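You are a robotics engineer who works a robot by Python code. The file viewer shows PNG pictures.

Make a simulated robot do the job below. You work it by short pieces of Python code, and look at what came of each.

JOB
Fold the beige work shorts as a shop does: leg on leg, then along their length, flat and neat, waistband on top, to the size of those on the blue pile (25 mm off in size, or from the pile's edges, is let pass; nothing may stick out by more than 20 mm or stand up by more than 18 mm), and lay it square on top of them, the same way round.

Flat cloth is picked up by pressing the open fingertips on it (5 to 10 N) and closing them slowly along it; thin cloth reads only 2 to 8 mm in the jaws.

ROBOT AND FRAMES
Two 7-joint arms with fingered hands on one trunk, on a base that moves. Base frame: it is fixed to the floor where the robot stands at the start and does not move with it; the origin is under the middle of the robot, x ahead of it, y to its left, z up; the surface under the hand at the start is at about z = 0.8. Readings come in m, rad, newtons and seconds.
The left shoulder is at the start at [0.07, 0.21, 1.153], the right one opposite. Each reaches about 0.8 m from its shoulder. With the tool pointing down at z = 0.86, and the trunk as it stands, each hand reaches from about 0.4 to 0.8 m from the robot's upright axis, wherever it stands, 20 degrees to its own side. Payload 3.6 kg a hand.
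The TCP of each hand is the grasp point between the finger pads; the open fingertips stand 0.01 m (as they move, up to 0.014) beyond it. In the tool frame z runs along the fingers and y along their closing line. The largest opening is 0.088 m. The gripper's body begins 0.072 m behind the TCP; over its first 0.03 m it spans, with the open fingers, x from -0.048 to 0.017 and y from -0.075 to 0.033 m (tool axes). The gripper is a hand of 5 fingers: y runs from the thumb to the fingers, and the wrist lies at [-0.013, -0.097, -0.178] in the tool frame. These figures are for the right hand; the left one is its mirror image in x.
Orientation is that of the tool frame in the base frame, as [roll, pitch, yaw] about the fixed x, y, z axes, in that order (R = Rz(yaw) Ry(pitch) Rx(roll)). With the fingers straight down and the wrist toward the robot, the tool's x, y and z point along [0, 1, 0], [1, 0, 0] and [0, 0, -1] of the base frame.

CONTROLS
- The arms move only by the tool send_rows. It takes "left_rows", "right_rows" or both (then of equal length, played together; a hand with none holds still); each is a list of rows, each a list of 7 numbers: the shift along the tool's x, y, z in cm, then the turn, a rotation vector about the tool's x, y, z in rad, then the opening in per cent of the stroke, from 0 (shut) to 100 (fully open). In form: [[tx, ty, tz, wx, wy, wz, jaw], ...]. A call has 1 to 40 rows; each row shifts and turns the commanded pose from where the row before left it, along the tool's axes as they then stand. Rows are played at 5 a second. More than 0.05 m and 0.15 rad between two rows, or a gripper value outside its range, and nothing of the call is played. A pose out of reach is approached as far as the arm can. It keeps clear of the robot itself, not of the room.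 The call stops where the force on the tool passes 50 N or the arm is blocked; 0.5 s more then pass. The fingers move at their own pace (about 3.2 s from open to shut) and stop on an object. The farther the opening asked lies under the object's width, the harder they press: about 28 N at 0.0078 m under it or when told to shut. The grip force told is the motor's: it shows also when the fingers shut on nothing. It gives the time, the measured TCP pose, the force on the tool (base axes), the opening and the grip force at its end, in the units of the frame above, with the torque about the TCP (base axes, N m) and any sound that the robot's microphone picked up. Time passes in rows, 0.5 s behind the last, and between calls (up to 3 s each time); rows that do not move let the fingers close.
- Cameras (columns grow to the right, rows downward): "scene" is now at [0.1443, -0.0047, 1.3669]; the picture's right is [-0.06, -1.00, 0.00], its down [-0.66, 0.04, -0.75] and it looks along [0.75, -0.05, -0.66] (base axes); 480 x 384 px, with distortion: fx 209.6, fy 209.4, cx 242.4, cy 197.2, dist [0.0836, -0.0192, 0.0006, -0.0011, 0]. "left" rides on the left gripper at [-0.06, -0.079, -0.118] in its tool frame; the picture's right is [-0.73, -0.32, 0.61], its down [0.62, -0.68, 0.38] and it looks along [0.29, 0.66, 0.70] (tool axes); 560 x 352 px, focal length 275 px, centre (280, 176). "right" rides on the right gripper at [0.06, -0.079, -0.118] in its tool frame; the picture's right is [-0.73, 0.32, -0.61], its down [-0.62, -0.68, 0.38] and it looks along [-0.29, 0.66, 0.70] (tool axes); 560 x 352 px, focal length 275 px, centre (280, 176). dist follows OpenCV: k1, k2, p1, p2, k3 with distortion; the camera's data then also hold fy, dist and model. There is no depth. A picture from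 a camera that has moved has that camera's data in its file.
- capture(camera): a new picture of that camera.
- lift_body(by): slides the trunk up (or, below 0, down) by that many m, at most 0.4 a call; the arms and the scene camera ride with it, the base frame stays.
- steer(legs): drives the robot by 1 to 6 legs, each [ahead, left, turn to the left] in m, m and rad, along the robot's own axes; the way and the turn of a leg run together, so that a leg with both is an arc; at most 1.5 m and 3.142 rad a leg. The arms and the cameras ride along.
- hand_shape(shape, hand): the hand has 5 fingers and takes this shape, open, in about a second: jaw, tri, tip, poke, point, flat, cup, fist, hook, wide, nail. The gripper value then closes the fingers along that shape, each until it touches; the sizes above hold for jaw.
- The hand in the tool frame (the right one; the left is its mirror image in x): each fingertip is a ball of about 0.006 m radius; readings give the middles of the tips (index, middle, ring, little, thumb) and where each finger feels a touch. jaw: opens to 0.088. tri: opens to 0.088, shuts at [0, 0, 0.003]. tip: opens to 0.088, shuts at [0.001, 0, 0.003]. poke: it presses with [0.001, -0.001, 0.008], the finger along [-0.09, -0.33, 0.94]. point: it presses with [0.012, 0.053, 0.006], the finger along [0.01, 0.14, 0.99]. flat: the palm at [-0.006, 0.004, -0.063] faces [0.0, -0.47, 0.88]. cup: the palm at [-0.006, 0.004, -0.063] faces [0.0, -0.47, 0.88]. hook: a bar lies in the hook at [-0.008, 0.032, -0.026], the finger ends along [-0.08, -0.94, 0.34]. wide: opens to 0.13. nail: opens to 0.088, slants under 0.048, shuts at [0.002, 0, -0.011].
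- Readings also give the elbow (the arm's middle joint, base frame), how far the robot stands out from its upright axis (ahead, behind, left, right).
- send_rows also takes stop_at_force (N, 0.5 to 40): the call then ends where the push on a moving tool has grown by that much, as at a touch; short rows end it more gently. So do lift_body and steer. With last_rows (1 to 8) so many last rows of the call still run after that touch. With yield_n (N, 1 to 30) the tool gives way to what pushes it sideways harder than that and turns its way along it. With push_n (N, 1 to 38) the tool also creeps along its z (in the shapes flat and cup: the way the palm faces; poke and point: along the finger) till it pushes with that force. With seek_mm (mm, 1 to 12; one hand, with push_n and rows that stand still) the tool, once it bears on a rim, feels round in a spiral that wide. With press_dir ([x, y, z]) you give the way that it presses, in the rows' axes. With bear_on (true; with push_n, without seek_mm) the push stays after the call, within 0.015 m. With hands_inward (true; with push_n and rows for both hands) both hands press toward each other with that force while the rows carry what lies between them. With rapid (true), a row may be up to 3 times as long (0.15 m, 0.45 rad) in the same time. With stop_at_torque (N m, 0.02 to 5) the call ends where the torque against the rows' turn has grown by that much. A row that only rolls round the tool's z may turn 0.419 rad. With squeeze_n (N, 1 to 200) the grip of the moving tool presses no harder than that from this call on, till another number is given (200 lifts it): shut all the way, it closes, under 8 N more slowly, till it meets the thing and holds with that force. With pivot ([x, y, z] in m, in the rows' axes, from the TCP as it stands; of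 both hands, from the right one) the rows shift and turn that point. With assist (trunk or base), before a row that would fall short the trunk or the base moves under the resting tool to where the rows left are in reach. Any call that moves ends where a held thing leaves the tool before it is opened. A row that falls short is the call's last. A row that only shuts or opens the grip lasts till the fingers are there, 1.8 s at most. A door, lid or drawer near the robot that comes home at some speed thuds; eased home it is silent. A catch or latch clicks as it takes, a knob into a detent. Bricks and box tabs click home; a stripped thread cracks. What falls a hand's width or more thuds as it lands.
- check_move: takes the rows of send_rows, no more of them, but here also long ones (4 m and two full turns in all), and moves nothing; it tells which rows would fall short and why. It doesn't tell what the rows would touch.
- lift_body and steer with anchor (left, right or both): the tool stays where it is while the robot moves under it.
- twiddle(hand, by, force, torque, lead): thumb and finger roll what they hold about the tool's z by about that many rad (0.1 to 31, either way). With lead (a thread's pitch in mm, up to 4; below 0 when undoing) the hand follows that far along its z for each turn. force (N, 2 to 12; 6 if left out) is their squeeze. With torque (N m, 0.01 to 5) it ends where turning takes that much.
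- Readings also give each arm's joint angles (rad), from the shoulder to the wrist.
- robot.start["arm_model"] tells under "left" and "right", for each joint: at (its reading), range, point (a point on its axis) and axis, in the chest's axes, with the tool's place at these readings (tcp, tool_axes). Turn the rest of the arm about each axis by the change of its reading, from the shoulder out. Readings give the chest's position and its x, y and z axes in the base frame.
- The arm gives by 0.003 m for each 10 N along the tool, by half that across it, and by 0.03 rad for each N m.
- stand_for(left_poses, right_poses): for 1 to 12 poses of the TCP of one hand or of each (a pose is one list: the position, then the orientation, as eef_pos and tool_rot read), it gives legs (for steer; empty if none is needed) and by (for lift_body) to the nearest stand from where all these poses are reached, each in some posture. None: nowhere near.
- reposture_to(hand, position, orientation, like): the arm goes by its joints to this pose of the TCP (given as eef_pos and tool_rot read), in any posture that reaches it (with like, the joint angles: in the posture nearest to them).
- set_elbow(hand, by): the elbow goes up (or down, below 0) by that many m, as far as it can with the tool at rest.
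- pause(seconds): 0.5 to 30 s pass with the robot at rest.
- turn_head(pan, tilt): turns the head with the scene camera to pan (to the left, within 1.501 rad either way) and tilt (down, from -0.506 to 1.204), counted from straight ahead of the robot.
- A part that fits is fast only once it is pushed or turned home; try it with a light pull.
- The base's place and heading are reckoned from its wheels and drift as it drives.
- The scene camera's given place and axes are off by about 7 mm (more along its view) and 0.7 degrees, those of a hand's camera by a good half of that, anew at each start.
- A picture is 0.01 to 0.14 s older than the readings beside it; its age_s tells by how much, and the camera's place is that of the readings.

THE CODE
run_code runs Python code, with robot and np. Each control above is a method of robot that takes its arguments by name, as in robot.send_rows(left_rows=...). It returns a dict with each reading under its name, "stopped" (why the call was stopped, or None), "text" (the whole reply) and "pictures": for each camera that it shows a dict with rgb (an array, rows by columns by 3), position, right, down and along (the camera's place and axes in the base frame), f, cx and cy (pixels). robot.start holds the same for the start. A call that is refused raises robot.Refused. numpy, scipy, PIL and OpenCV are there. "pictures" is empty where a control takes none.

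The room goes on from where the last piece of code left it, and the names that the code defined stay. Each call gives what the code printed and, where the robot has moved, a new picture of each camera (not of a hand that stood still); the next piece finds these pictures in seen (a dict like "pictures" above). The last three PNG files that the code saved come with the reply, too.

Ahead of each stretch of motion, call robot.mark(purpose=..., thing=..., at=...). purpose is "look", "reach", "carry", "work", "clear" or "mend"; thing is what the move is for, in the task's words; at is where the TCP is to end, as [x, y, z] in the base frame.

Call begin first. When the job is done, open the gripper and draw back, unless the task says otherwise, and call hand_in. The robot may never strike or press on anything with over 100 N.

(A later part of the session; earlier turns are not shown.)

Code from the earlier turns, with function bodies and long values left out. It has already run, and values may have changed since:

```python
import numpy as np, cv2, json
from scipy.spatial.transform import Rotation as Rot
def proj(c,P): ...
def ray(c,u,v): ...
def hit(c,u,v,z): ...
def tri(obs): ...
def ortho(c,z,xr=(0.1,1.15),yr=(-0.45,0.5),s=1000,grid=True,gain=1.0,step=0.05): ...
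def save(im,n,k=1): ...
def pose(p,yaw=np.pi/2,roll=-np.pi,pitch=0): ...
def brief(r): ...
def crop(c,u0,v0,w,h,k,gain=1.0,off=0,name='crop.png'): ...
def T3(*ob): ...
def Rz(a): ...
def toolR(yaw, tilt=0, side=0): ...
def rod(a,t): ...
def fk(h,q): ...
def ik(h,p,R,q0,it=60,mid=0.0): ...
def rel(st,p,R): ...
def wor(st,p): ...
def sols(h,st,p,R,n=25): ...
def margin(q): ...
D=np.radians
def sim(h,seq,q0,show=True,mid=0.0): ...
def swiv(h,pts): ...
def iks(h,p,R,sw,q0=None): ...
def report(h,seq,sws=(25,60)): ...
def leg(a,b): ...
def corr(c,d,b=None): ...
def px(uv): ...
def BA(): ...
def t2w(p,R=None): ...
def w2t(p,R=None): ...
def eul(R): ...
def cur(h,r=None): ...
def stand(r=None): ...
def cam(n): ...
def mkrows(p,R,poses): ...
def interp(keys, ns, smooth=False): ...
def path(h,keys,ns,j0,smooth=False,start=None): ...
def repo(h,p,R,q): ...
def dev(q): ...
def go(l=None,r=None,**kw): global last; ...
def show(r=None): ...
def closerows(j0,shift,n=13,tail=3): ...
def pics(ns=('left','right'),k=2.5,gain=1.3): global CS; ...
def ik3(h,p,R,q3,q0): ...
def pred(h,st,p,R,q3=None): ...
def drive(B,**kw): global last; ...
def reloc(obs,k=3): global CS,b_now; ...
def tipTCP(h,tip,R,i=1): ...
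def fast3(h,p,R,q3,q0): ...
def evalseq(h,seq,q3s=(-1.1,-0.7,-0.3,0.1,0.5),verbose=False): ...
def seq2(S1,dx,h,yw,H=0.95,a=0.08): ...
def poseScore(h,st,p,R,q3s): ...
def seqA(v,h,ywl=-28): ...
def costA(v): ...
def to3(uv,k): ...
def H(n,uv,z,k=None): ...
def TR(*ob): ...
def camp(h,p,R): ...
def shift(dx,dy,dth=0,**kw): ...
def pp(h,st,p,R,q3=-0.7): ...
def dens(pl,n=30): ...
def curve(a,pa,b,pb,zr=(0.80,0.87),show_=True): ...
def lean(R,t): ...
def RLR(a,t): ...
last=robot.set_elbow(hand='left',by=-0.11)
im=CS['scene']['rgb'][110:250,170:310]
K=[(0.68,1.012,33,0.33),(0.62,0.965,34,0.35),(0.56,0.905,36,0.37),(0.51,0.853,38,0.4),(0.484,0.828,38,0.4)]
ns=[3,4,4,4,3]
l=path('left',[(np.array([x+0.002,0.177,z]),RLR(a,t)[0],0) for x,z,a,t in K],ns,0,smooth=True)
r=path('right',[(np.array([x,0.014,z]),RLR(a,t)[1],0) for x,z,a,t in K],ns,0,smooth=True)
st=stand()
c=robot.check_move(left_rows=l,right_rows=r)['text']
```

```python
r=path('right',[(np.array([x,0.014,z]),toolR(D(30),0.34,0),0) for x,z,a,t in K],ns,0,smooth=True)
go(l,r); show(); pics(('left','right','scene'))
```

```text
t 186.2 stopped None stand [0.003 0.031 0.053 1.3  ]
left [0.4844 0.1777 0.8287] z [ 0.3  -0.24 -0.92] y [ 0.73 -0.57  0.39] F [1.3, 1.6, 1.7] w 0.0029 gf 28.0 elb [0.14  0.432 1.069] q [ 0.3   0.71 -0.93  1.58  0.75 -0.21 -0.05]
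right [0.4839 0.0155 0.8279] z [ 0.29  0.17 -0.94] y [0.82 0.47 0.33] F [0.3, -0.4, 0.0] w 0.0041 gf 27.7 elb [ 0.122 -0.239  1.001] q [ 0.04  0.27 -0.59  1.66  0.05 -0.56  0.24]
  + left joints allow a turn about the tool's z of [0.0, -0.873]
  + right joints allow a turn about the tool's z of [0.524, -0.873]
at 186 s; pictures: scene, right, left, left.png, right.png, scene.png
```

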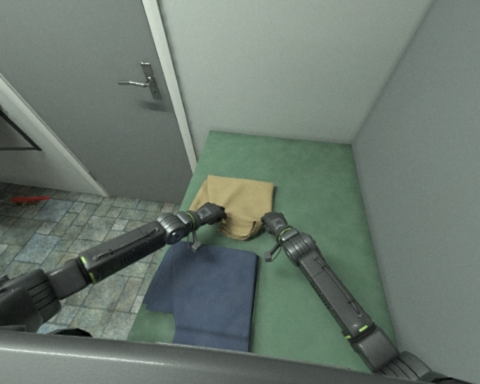

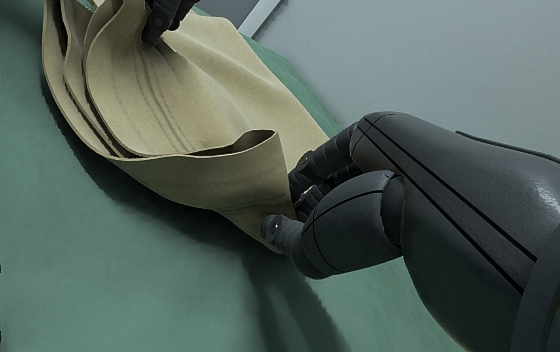

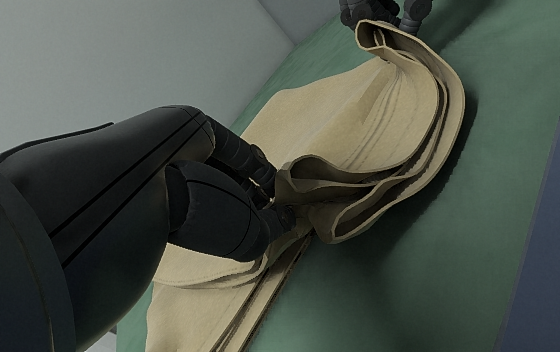

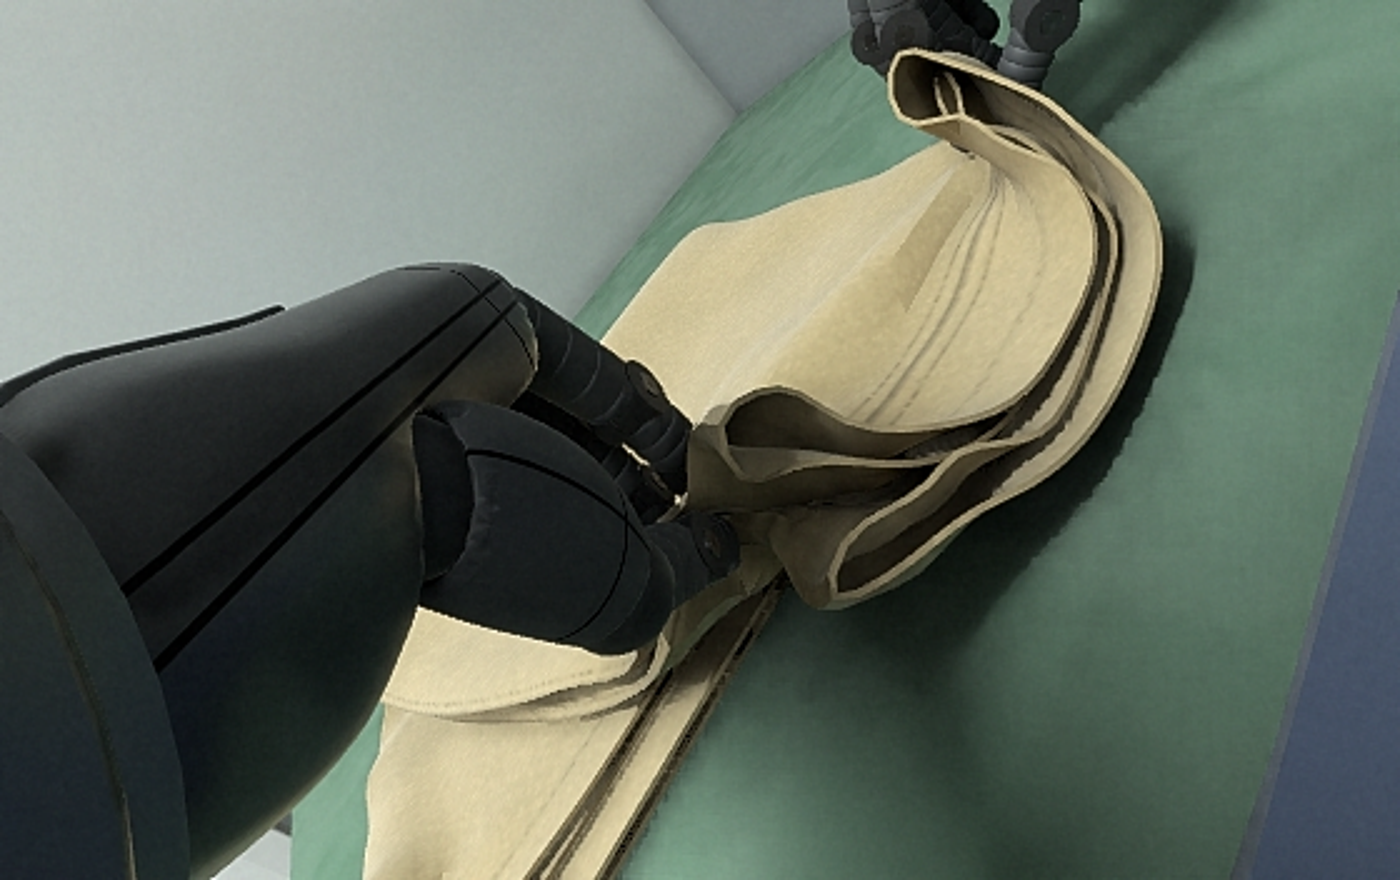

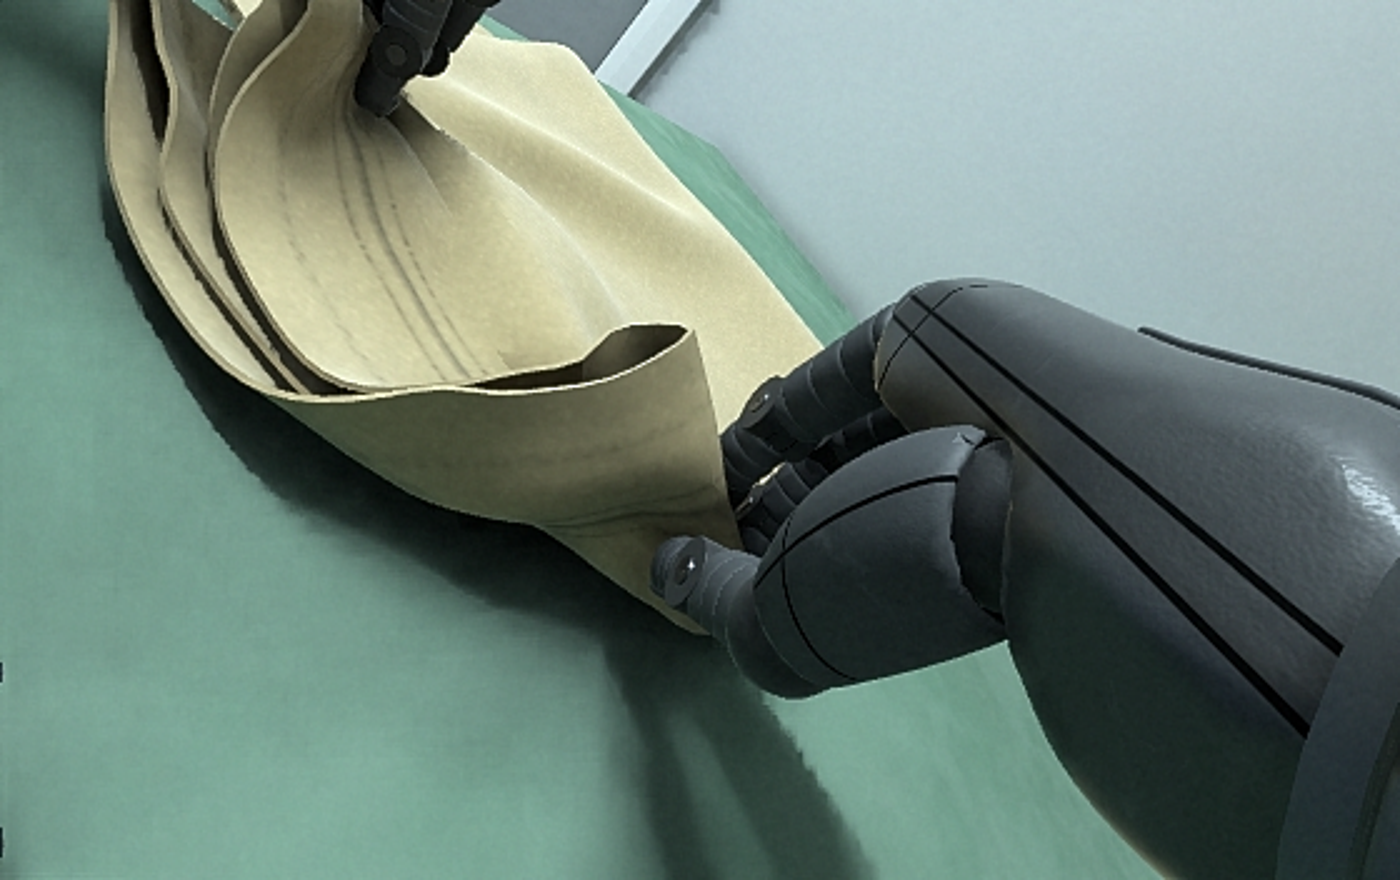

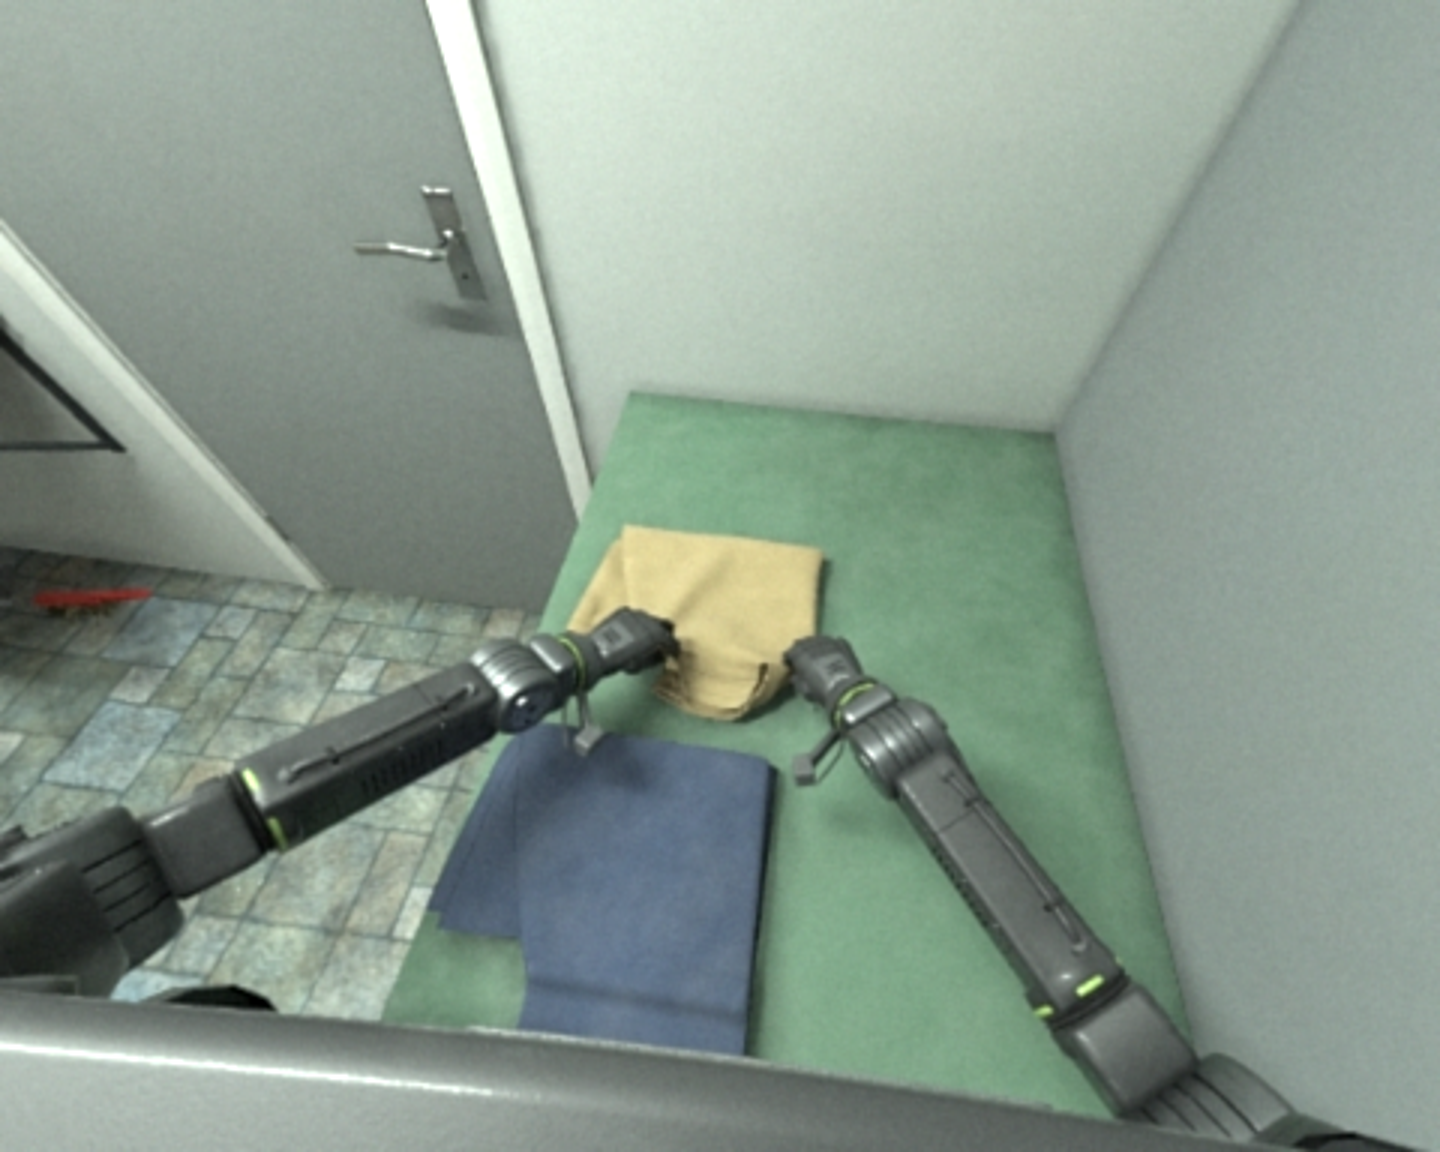

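```python
for uv in [(623,526),(670,531),(720,536),(770,542),(823,548),(826,560)]: print('S',uv,[np.round(H('scene',uv,z),3) for z in (0.815,0.825,0.835)])
print('nose L corner',TR(('scene',(624,527)),('right',(560,45))))
print('nose R corner',TR(('scene',(822,549)),('left',(693,229))))
# waistband edges
print('edge4');curve('right',[(108,100),(115,185),(160,285),(230,370)],'left',[(1100,130),(1150,200),(1162,260),(1140,345),(1090,430),(1030,485),(950,540)])
print('edge1');curve('right',[(218,150),(225,230),(270,315),(330,375)],'left',[(1040,150),(1085,200),(1093,255),(1070,330),(1020,395),(950,425),(870,428)])
save(ortho(CS['scene'],0.82,(0.33,0.76),(-0.08,0.36),1800),'o_scene.png')
```

```text
S (623, 526) [array([0.692, 0.279, 0.815]), array([0.684, 0.276, 0.825]), array([0.675, 0.272, 0.835])]
S (670, 531) [array([0.694, 0.212, 0.815]), array([0.685, 0.21 , 0.825]), array([0.677, 0.207, 0.835])]
S (720, 536) [array([0.696, 0.141, 0.815]), array([0.687, 0.14 , 0.825]), array([0.679, 0.138, 0.835])]
S (770, 542) [array([0.696, 0.071, 0.815]), array([0.688, 0.07 , 0.825]), array([0.679, 0.07 , 0.835])]
S (823, 548) [array([ 0.697, -0.003,  0.815]), array([ 0.688, -0.002,  0.825]), array([ 0.68 , -0.001,  0.835])]
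S (826, 560) [array([ 0.676, -0.008,  0.815]), array([ 0.668, -0.007,  0.825]), array([ 0.66 , -0.007,  0.835])]
nose L corner (array([0.673 , 0.2752, 0.8301]), [array([-1. ,  0.8]), array([3.8, 1.8])])
nose R corner (array([0.6815, 0.0002, 0.8316]), [array([-0.1, -0.1]), array([ 0.5, -0.2])])
edge4
    (108, 100) [0.432 0.151 0.816] d 1 amb [0.815 0.844]
    (115, 185) [0.428 0.134 0.81 ] d 1 amb [0.809 0.832]
    (160, 285) [0.429 0.114 0.805] d 0 amb [0.8  0.82]
    (230, 370) [0.426 0.087 0.814] d 1 amb [0.812 0.815]
edge1
    (218, 150) [0.422 0.106 0.843] d 0 amb [0.821 0.843]
    (225, 230) [0.426 0.103 0.83 ] d 0 amb [0.812 0.831]
    (270, 315) [0.435 0.096 0.818] d 0 amb [0.804 0.821]
    (330, 375) [0.44  0.082 0.817] d 1 amb [0.816 0.819]
at 186 s; pictures: o_scene.png
```

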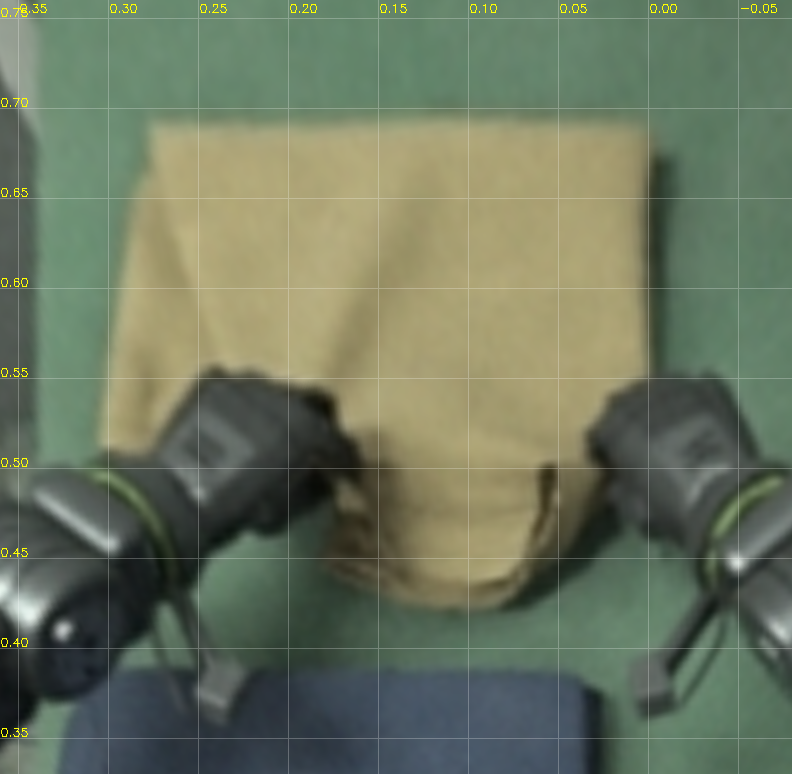

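```python
def hd(a): return np.array([np.cos(D(a)),np.sin(D(a)),0])
RL=toolR(D(-42),0.12,0); RR=toolR(D(30),0.12,0)
pl=np.array([0.482,0.180,0.822]); pr=np.array([0.481,0.014,0.822])
robot.mark(purpose='clear',thing='waistband of the beige shorts',at=list(w2t([0.41,-0.015,0.818])))
pl1=pl-0.018*hd(-42); pr1=pr-0.018*hd(30)
pl2=pl1-0.05*hd(-30)+[0,0,-0.004]; pr2=pr1-0.062*hd(20)+[0,0,-0.004]
l=path('left',[(pl,toolR(D(-40),0.28,0),0),(pl1,RL,42),(pl2,RL,42)],[3,8,8],0)
r=path('right',[(pr,toolR(D(30),0.25,0),0),(pr1,RR,42),(pr2,RR,42)],[3,8,8],0)
print(pl2,pr2); pred('right',stand(),pr2,RR,-0.62)
go(l,r); show(); pics(('left','right','scene'))
```

```text
[0.4253 0.217  0.818 ] [ 0.4072 -0.0162  0.818 ]
r [ 0.407 -0.016  0.818] e 0.000 q [-0.07  0.38 -0.62  1.87  0.07 -0.84  0.28] elb [ 0.089 -0.274  1.008] wr [ 0.312 -0.086  0.983] wr rel [ 0.3  -0.13 -0.32]
t 190.4 stopped None stand [0.002 0.031 0.053 1.3  ]
left [0.426  0.2173 0.8177] z [ 0.09 -0.08 -0.99] y [ 0.73 -0.67  0.12] F [0.1, 0.5, 0.7] w 0.036 gf 0.1 elb [0.133 0.468 1.101] q [ 0.33  0.87 -1.02  1.74  0.78 -0.46 -0.01]
right [ 0.4081 -0.0165  0.8182] z [ 0.1   0.07 -0.99] y [0.86 0.5  0.12] F [-0.2, 0.2, -0.8] w 0.0349 gf 0.0 elb [ 0.086 -0.272  1.007] q [-0.09  0.38 -0.6   1.88  0.08 -0.83  0.26]
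  + left joints allow a turn about the tool's z of [0.175, -1.745]
  + right joints allow a turn about the tool's z of [0.698, -4.363]
at 191 s; pictures: scene, right, left, left.png, right.png, scene.png
```

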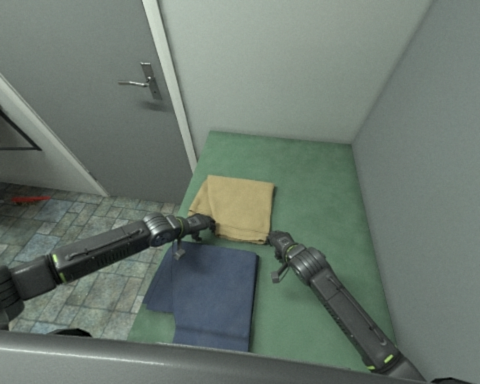

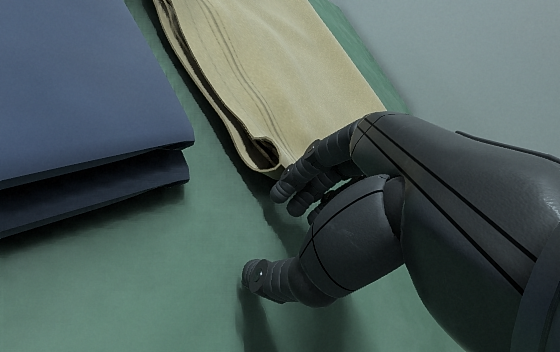

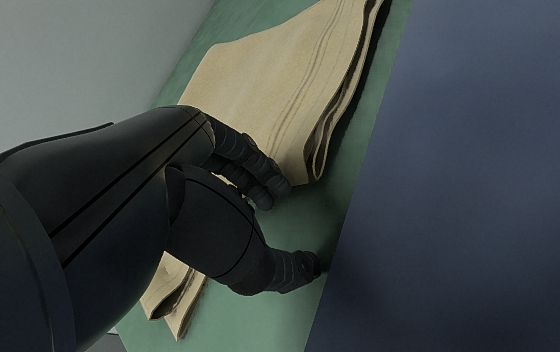

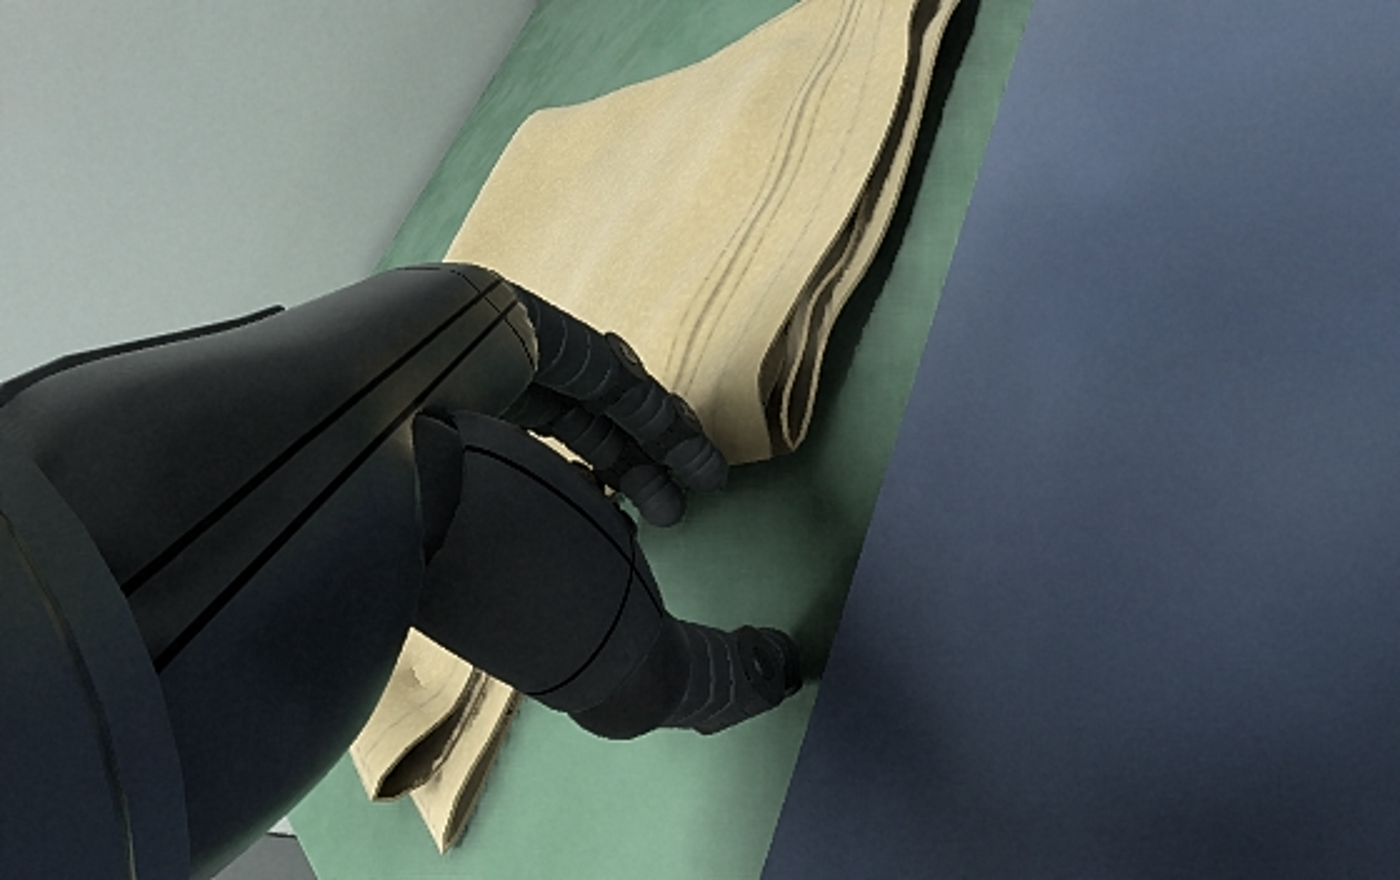

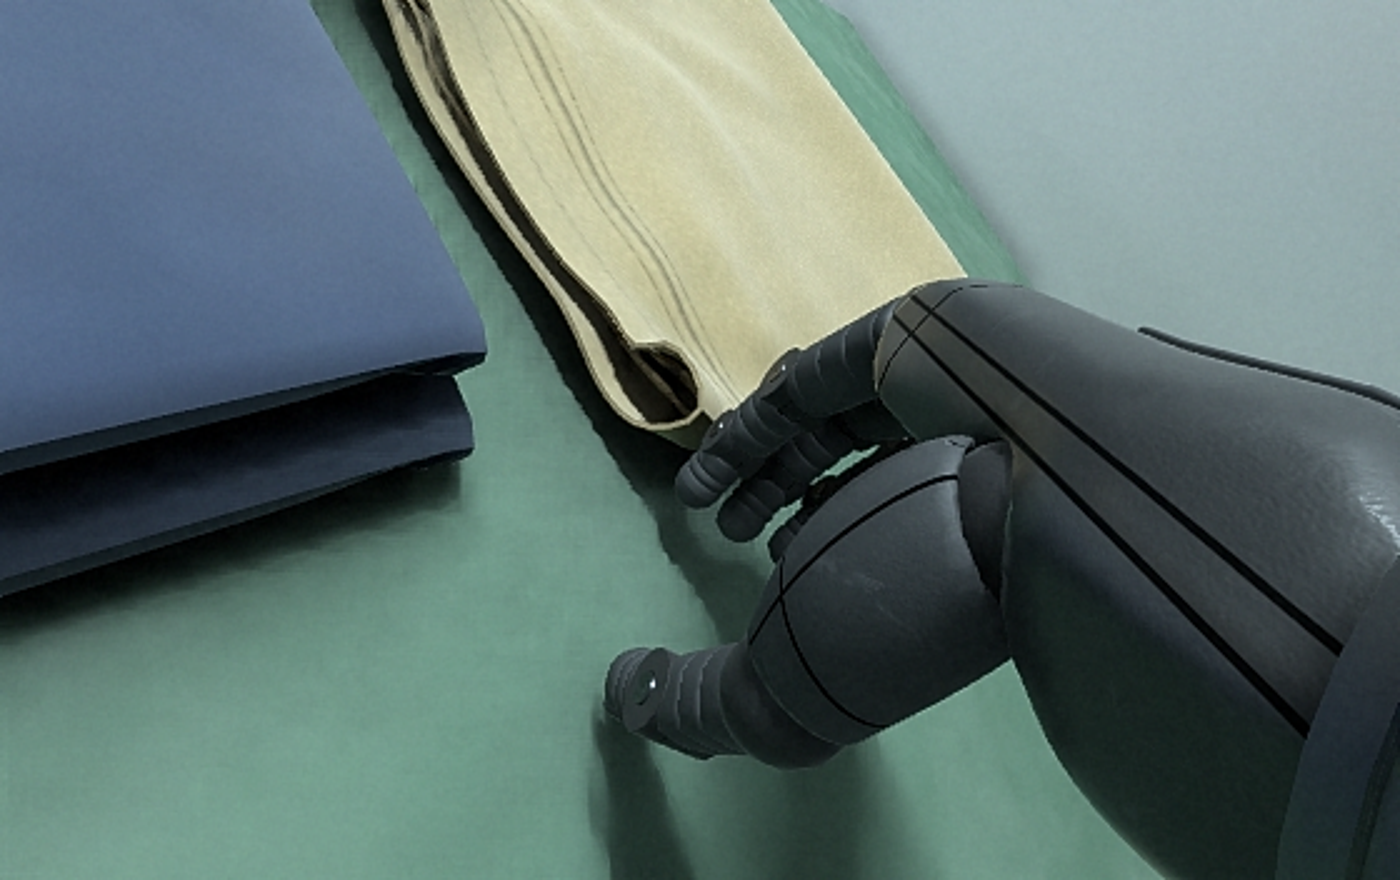

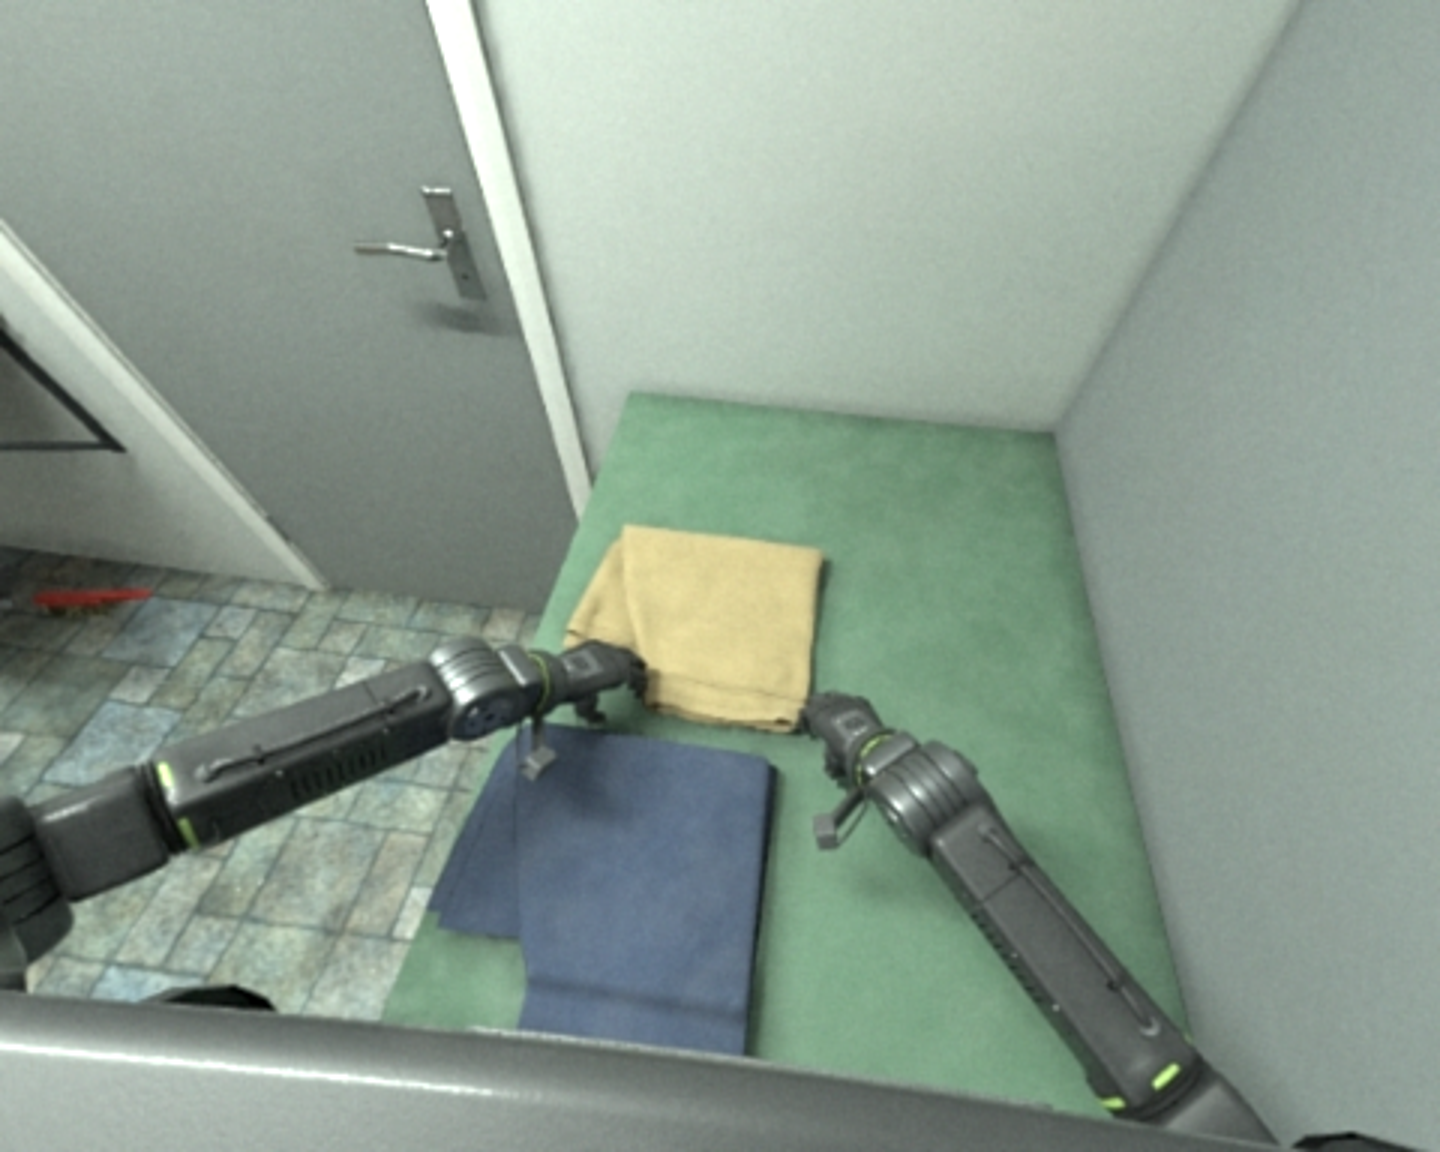

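```python
print('crease corner top',TR(('right',(700,410)),('scene',(793,722))), TR(('right',(660,343)),('scene',(783,717))))
print('outer corner',TR(('left',(795,450)),('scene',(646,708))),TR(('left',(768,458)),('scene',(647,703))))
print('edge4');curve('left',[(965,5),(925,80),(890,200),(850,290),(820,360)],'right',[(385,5),(420,90),(480,190),(545,295),(600,380),(625,420)])
print('edge1');curve('left',[(915,10),(905,80),(865,190),(820,265)],'right',[(432,5),(455,70),(505,180),(560,265),(610,315),(635,345)])
print('hem corner',TR(('left',(375,798)),('scene',(566,631))),TR(('left',(445,850)),('scene',(562,648))))
save(ortho(CS['scene'],0.82,(0.05,0.76),(-0.08,0.40),1400),'o_scene.png')
```

```text
crease corner top (array([0.4274, 0.0143, 0.8296]), [array([-0.5, -0.4]), array([ 0.1, -0. ])]) (array([0.4286, 0.0295, 0.831 ]), [array([5.3, 3.2]), array([-1. ,  0.4])])
outer corner (array([0.4284, 0.1851, 0.8031]), [array([-2.5,  0.6]), array([0.2, 0.4])]) (array([0.4368, 0.1865, 0.801 ]), [array([-0.6,  0.2]), array([0. , 0.1])])
edge4
    (965, 5) [0.386 0.105 0.845] d 0 amb [0.822 0.846]
    (925, 80) [0.425 0.067 0.808] d 1 amb [0.8   0.816]
    (890, 200) [0.414 0.12  0.815] d 1 amb [0.804 0.822]
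    (850, 290) [0.429 0.136 0.802] d 1 amb [0.8   0.812]
    (820, 360) [0.432 0.156 0.8  ] d 4 amb [0.8   0.807]
edge1
    (915, 10) [0.426 0.052 0.82 ] d 1 amb [0.818 0.849]
    (905, 80) [0.416 0.089 0.824] d 0 amb [0.815 0.832]
    (865, 190) [0.435 0.102 0.804] d 8 amb [0.8   0.816]
    (820, 265) [0.444 0.124 0.801] d 0 amb [0.8   0.813]
hem corner (array([0.507 , 0.3032, 0.8224]), [array([ 0.2, -0.3]), array([-0.1, -0. ])]) (array([0.492 , 0.3076, 0.8052]), [array([ 0.5, -0.9]), array([-0.2, -0. ])])
at 191 s; pictures: o_scene.png
```

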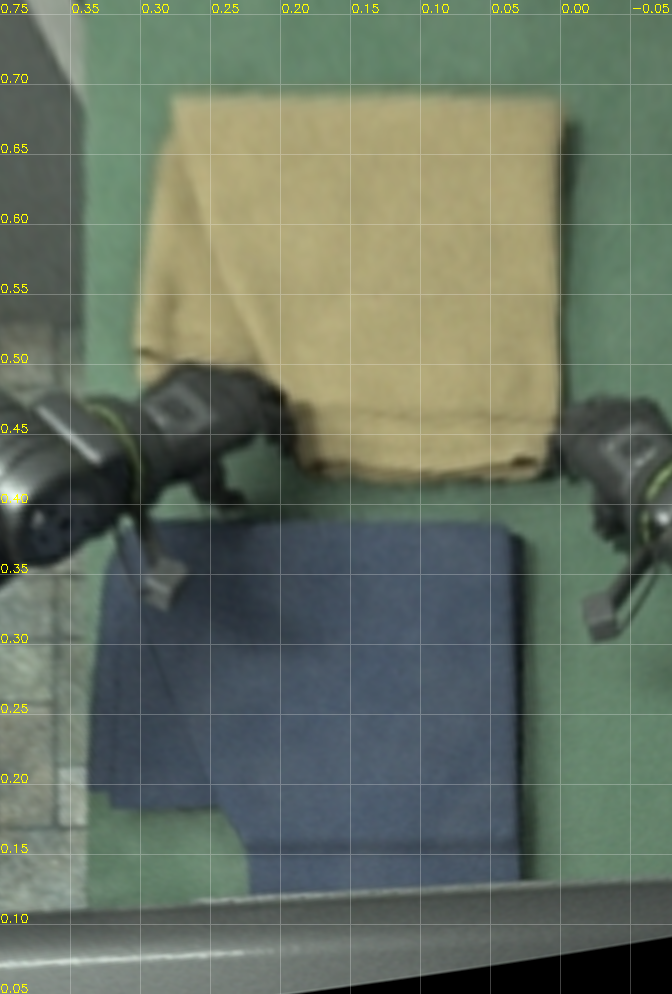

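```python
st=stand()
def RN(t,s=0.1): return toolR(0,t,-s),toolR(0,t,s)
for tz in (1.16,1.2):
    s2=(st[0],st[1],st[2],tz)
    for t in (-0.08,):
        pp('left',s2,np.array([0.673,0.228,0.813]),RN(t)[0],-1.0); pp('right',s2,np.array([0.673,0.052,0.813]),RN(t)[1],-0.6)
print('hang')
for tz in (1.30,1.38):
    s2=(st[0],st[1],st[2],tz)
    for x,t in ((0.44,0.45),(0.48,0.45),(0.48,0.6)):
        pp('left',s2,np.array([x,0.228,1.105]),RN(t)[0],-1.0); pp('right',s2,np.array([x,0.052,1.105]),RN(t)[1],-0.6)
print('lay')
for bx,tz in ((-0.25,1.30),(-0.29,1.30),(-0.33,1.2),(-0.36,1.16)):
    s2=(bx,0.062,st[2],tz)
    pp('left',s2,np.array([0.355,0.259,0.845]),RN(0)[0],-1.0); pp('right',s2,np.array([0.355,0.083,0.845]),RN(0)[1],-0.6)
def pose(p,R):
    p,R=w2t(p,R); return list(map(float,p))+list(map(float,Rot.from_matrix(R).as_euler('xyz')))
for x in (0.0,-0.1,-0.2):
    try:
        r_=robot.stand_for(left_poses=[pose([x,0.26,1.1],RN(0.45)[0]),pose([x+0.2,0.26,0.9],RN(0.2)[0])],right_poses=[pose([x,0.08,1.1],RN(0.45)[1]),pose([x+0.2,0.08,0.9],RN(0.2)[1])]); print(x,r_['text'])
    except Exception as e: print(x,e)
```

```text
l [0.   0.03 0.05 1.16] [0.673 0.228 0.813] e 0.000 q [ 1.02  0.37 -1.    0.95  0.81 -0.98  0.47] elb [0.31 0.35 1.02]
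r [0.   0.03 0.05 1.16] [0.673 0.052 0.813] e 0.000 q [ 0.92 -0.08 -0.6   0.82  0.19 -1.13  0.61] elb [ 0.33 -0.12  1.  ]
l [0.   0.03 0.05 1.2 ] [0.673 0.228 0.813] e 0.000 q [ 0.99  0.32 -1.    0.83  0.81 -0.88  0.42] elb [0.31 0.33 1.05]
r [0.   0.03 0.05 1.2 ] [0.673 0.052 0.813] e 0.000 q [ 0.92 -0.12 -0.6   0.67  0.18 -0.99  0.61] elb [ 0.33 -0.11  1.04]
hang
l [0.   0.03 0.05 1.3 ] [0.44  0.228 1.105] e 0.010 q [ 0.7   1.12 -1.    2.51  0.16 -1.27  1.36] elb [0.16 0.51 1.19]
r [0.   0.03 0.05 1.3 ] [0.44  0.052 1.105] e 0.000 q [-0.09 -0.4  -0.63  2.32 -0.76 -1.31  0.25] elb [ 0.07 -0.04  1.02]
l [0.   0.03 0.05 1.3 ] [0.48  0.228 1.105] e 0.000 q [ 0.75  1.06 -1.    2.41  0.2  -1.24  1.31] elb [0.17 0.51 1.19]
r [0.   0.03 0.05 1.3 ] [0.48  0.052 1.105] e 0.000 q [ 0.12 -0.27 -0.58  2.21 -0.63 -1.41  0.39] elb [ 0.14 -0.08  1.01]
l [0.   0.03 0.05 1.3 ] [0.48  0.228 1.105] e 0.000 q [ 0.64  1.06 -1.    2.43 -0.07 -1.19  1.4 ] elb [0.16 0.51 1.17]
r [0.   0.03 0.05 1.3 ] [0.48  0.052 1.105] e 0.000 q [-0.   -0.28 -0.6   2.22 -0.75 -1.16  0.41] elb [ 0.1  -0.07  1.01]
l [0.   0.03 0.05 1.38] [0.44  0.228 1.105] e 0.000 q [ 0.42  1.07 -1.    2.41 -0.14 -1.14  1.42] elb [0.13 0.51 1.23]
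r [0.   0.03 0.05 1.38] [0.44  0.052 1.105] e 0.000 q [-0.2  -0.24 -0.6   2.2  -0.74 -1.1   0.46] elb [ 0.04 -0.09  1.09]
l [0.   0.03 0.05 1.38] [0.48  0.228 1.105] e 0.000 q [ 0.51  1.   -1.    2.28 -0.06 -1.09  1.36] elb [0.15 0.49 1.23]
r [0.   0.03 0.05 1.38] [0.48  0.052 1.105] e 0.000 q [ 0.01 -0.14 -0.6   2.1  -0.64 -1.19  0.58] elb [ 0.1  -0.12  1.08]
l [0.   0.03 0.05 1.38] [0.48  0.228 1.105] e 0.000 q [ 0.41  0.99 -1.    2.27 -0.34 -1.05  1.48] elb [0.14 0.49 1.21]
r [0.   0.03 0.05 1.38] [0.48  0.052 1.105] e 0.000 q [-0.09 -0.15 -0.6   2.08 -0.8  -0.97  0.66] elb [ 0.07 -0.11  1.08]
lay
l [-0.25  0.06  0.05  1.3 ] [0.355 0.259 0.845] e 0.000 q [ 0.72  0.47 -1.    1.16  0.55 -0.77  0.68] elb [-0.   0.4  1.1]
r [-0.25  0.06  0.05  1.3 ] [0.355 0.083 0.845] e 0.000 q [ 0.57 -0.06 -0.6   1.02 -0.06 -0.97  0.73] elb [ 0.01 -0.1   1.06]
l [-0.29  0.06  0.05  1.3 ] [0.355 0.259 0.845] e 0.000 q [ 0.83  0.34 -1.    0.87  0.66 -0.69  0.52] elb [-0.01  0.37  1.11]
r [-0.29  0.06  0.05  1.3 ] [0.355 0.083 0.845] e 0.000 q [ 0.75 -0.12 -0.6   0.7  -0.   -0.82  0.71] elb [ 0.01 -0.08  1.1 ]
l [-0.33  0.06  0.05  1.2 ] [0.355 0.259 0.845] e 0.000 q [ 1.01  0.36 -1.    0.91  0.76 -0.88  0.48] elb [-0.02  0.37  1.06]
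r [-0.33  0.06  0.05  1.2 ] [0.355 0.083 0.845] e 0.000 q [ 0.91 -0.1  -0.6   0.77  0.13 -1.02  0.64] elb [ 0.   -0.09  1.03]
l [-0.36  0.06  0.05  1.16] [0.355 0.259 0.845] e 0.000 q [ 1.14  0.27 -1.    0.72  0.85 -0.89  0.37] elb [-0.03  0.35  1.05]
r [-0.36  0.06  0.05  1.16] [0.355 0.083 0.845] e 0.000 q [ 1.1  -0.15 -0.6   0.53  0.21 -0.97  0.59] elb [-0.01 -0.07  1.04]
0.0 legs: [[-0.3, 0.15, 0.0]]
by: -0.3
-0.1 legs: None
by: None
-0.2 legs: None
by: None
at 191 s; pictures: scene
```

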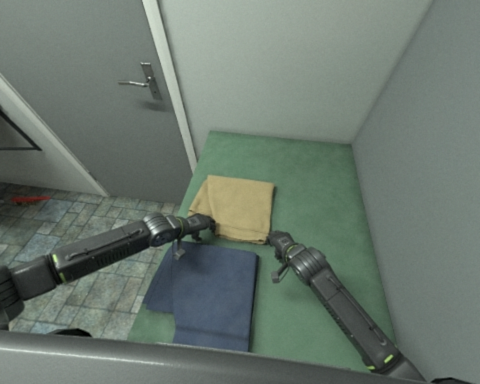

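```python
pl,Rl=cur('left'); pr,Rr=cur('right')
RL,RR=RN(-0.03)
robot.mark(purpose='reach',thing='fold of the beige shorts',at=list(w2t([0.673,0.052,0.87])))
l=path('left',[(pl+[0.012,0.003,0.04],toolR(D(-36),0.12,-0.02),46),(np.array([0.55,0.225,0.94]),toolR(D(-15),0.08,-0.08),52),(np.array([0.672,0.228,0.985]),RL,54)],[3,5,5],42,smooth=True)
r=path('right',[(pr+[0.015,0.005,0.04],toolR(D(24),0.12,0.0),46),(np.array([0.545,0.03,0.94]),toolR(D(10),0.08,0.06),52),(np.array([0.672,0.052,0.985]),RR,54)],[3,5,5],42,smooth=True)
go(l,r); show()
last=robot.lift_body(by=-0.115); show(); pics(('left','right','scene'))
```

```text
t 193.7 stopped None stand [0.005 0.032 0.053 1.3  ]
left [0.6725 0.2279 0.9837] z [-0.03 -0.1  -0.99] y [ 1.   -0.   -0.03] F [0.1, 0.7, 0.4] w 0.0464 gf 0.1 elb [0.3   0.351 1.141] q [ 0.93  0.38 -0.76  1.14  0.64 -1.12  0.46]
right [0.6719 0.0527 0.9837] z [-0.03  0.1  -0.99] y [ 1.    0.01 -0.03] F [-0.4, -0.8, -0.5] w 0.0468 gf 0.0 elb [ 0.35  -0.161  1.147] q [ 0.99  0.07 -0.9   1.02  0.4  -1.2   0.82]
  + left joints allow a turn about the tool's z of [0.873, -0.698]
  + right joints allow a turn about the tool's z of [0.698, -1.047]
t 195.7 stopped None stand [0.005 0.031 0.053 1.185]
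left [0.6726 0.2275 0.8692] z [-0.03 -0.1  -0.99] y [ 1.   -0.   -0.03] F [0.1, 1.0, 0.4] w 0.0464 gf 0.1 elb [0.301 0.352 1.027] q [ 0.93  0.38 -0.78  1.14  0.64 -1.11  0.46]
right [0.6722 0.0532 0.869 ] z [-0.03  0.1  -0.99] y [ 1.    0.01 -0.03] F [0.1, -0.7, -0.6] w 0.0468 gf 0.0 elb [ 0.349 -0.16   1.033] q [ 0.99  0.07 -0.9   1.02  0.4  -1.19  0.82]
at 196 s; pictures: scene, right, left, left.png, right.png, scene.png
```

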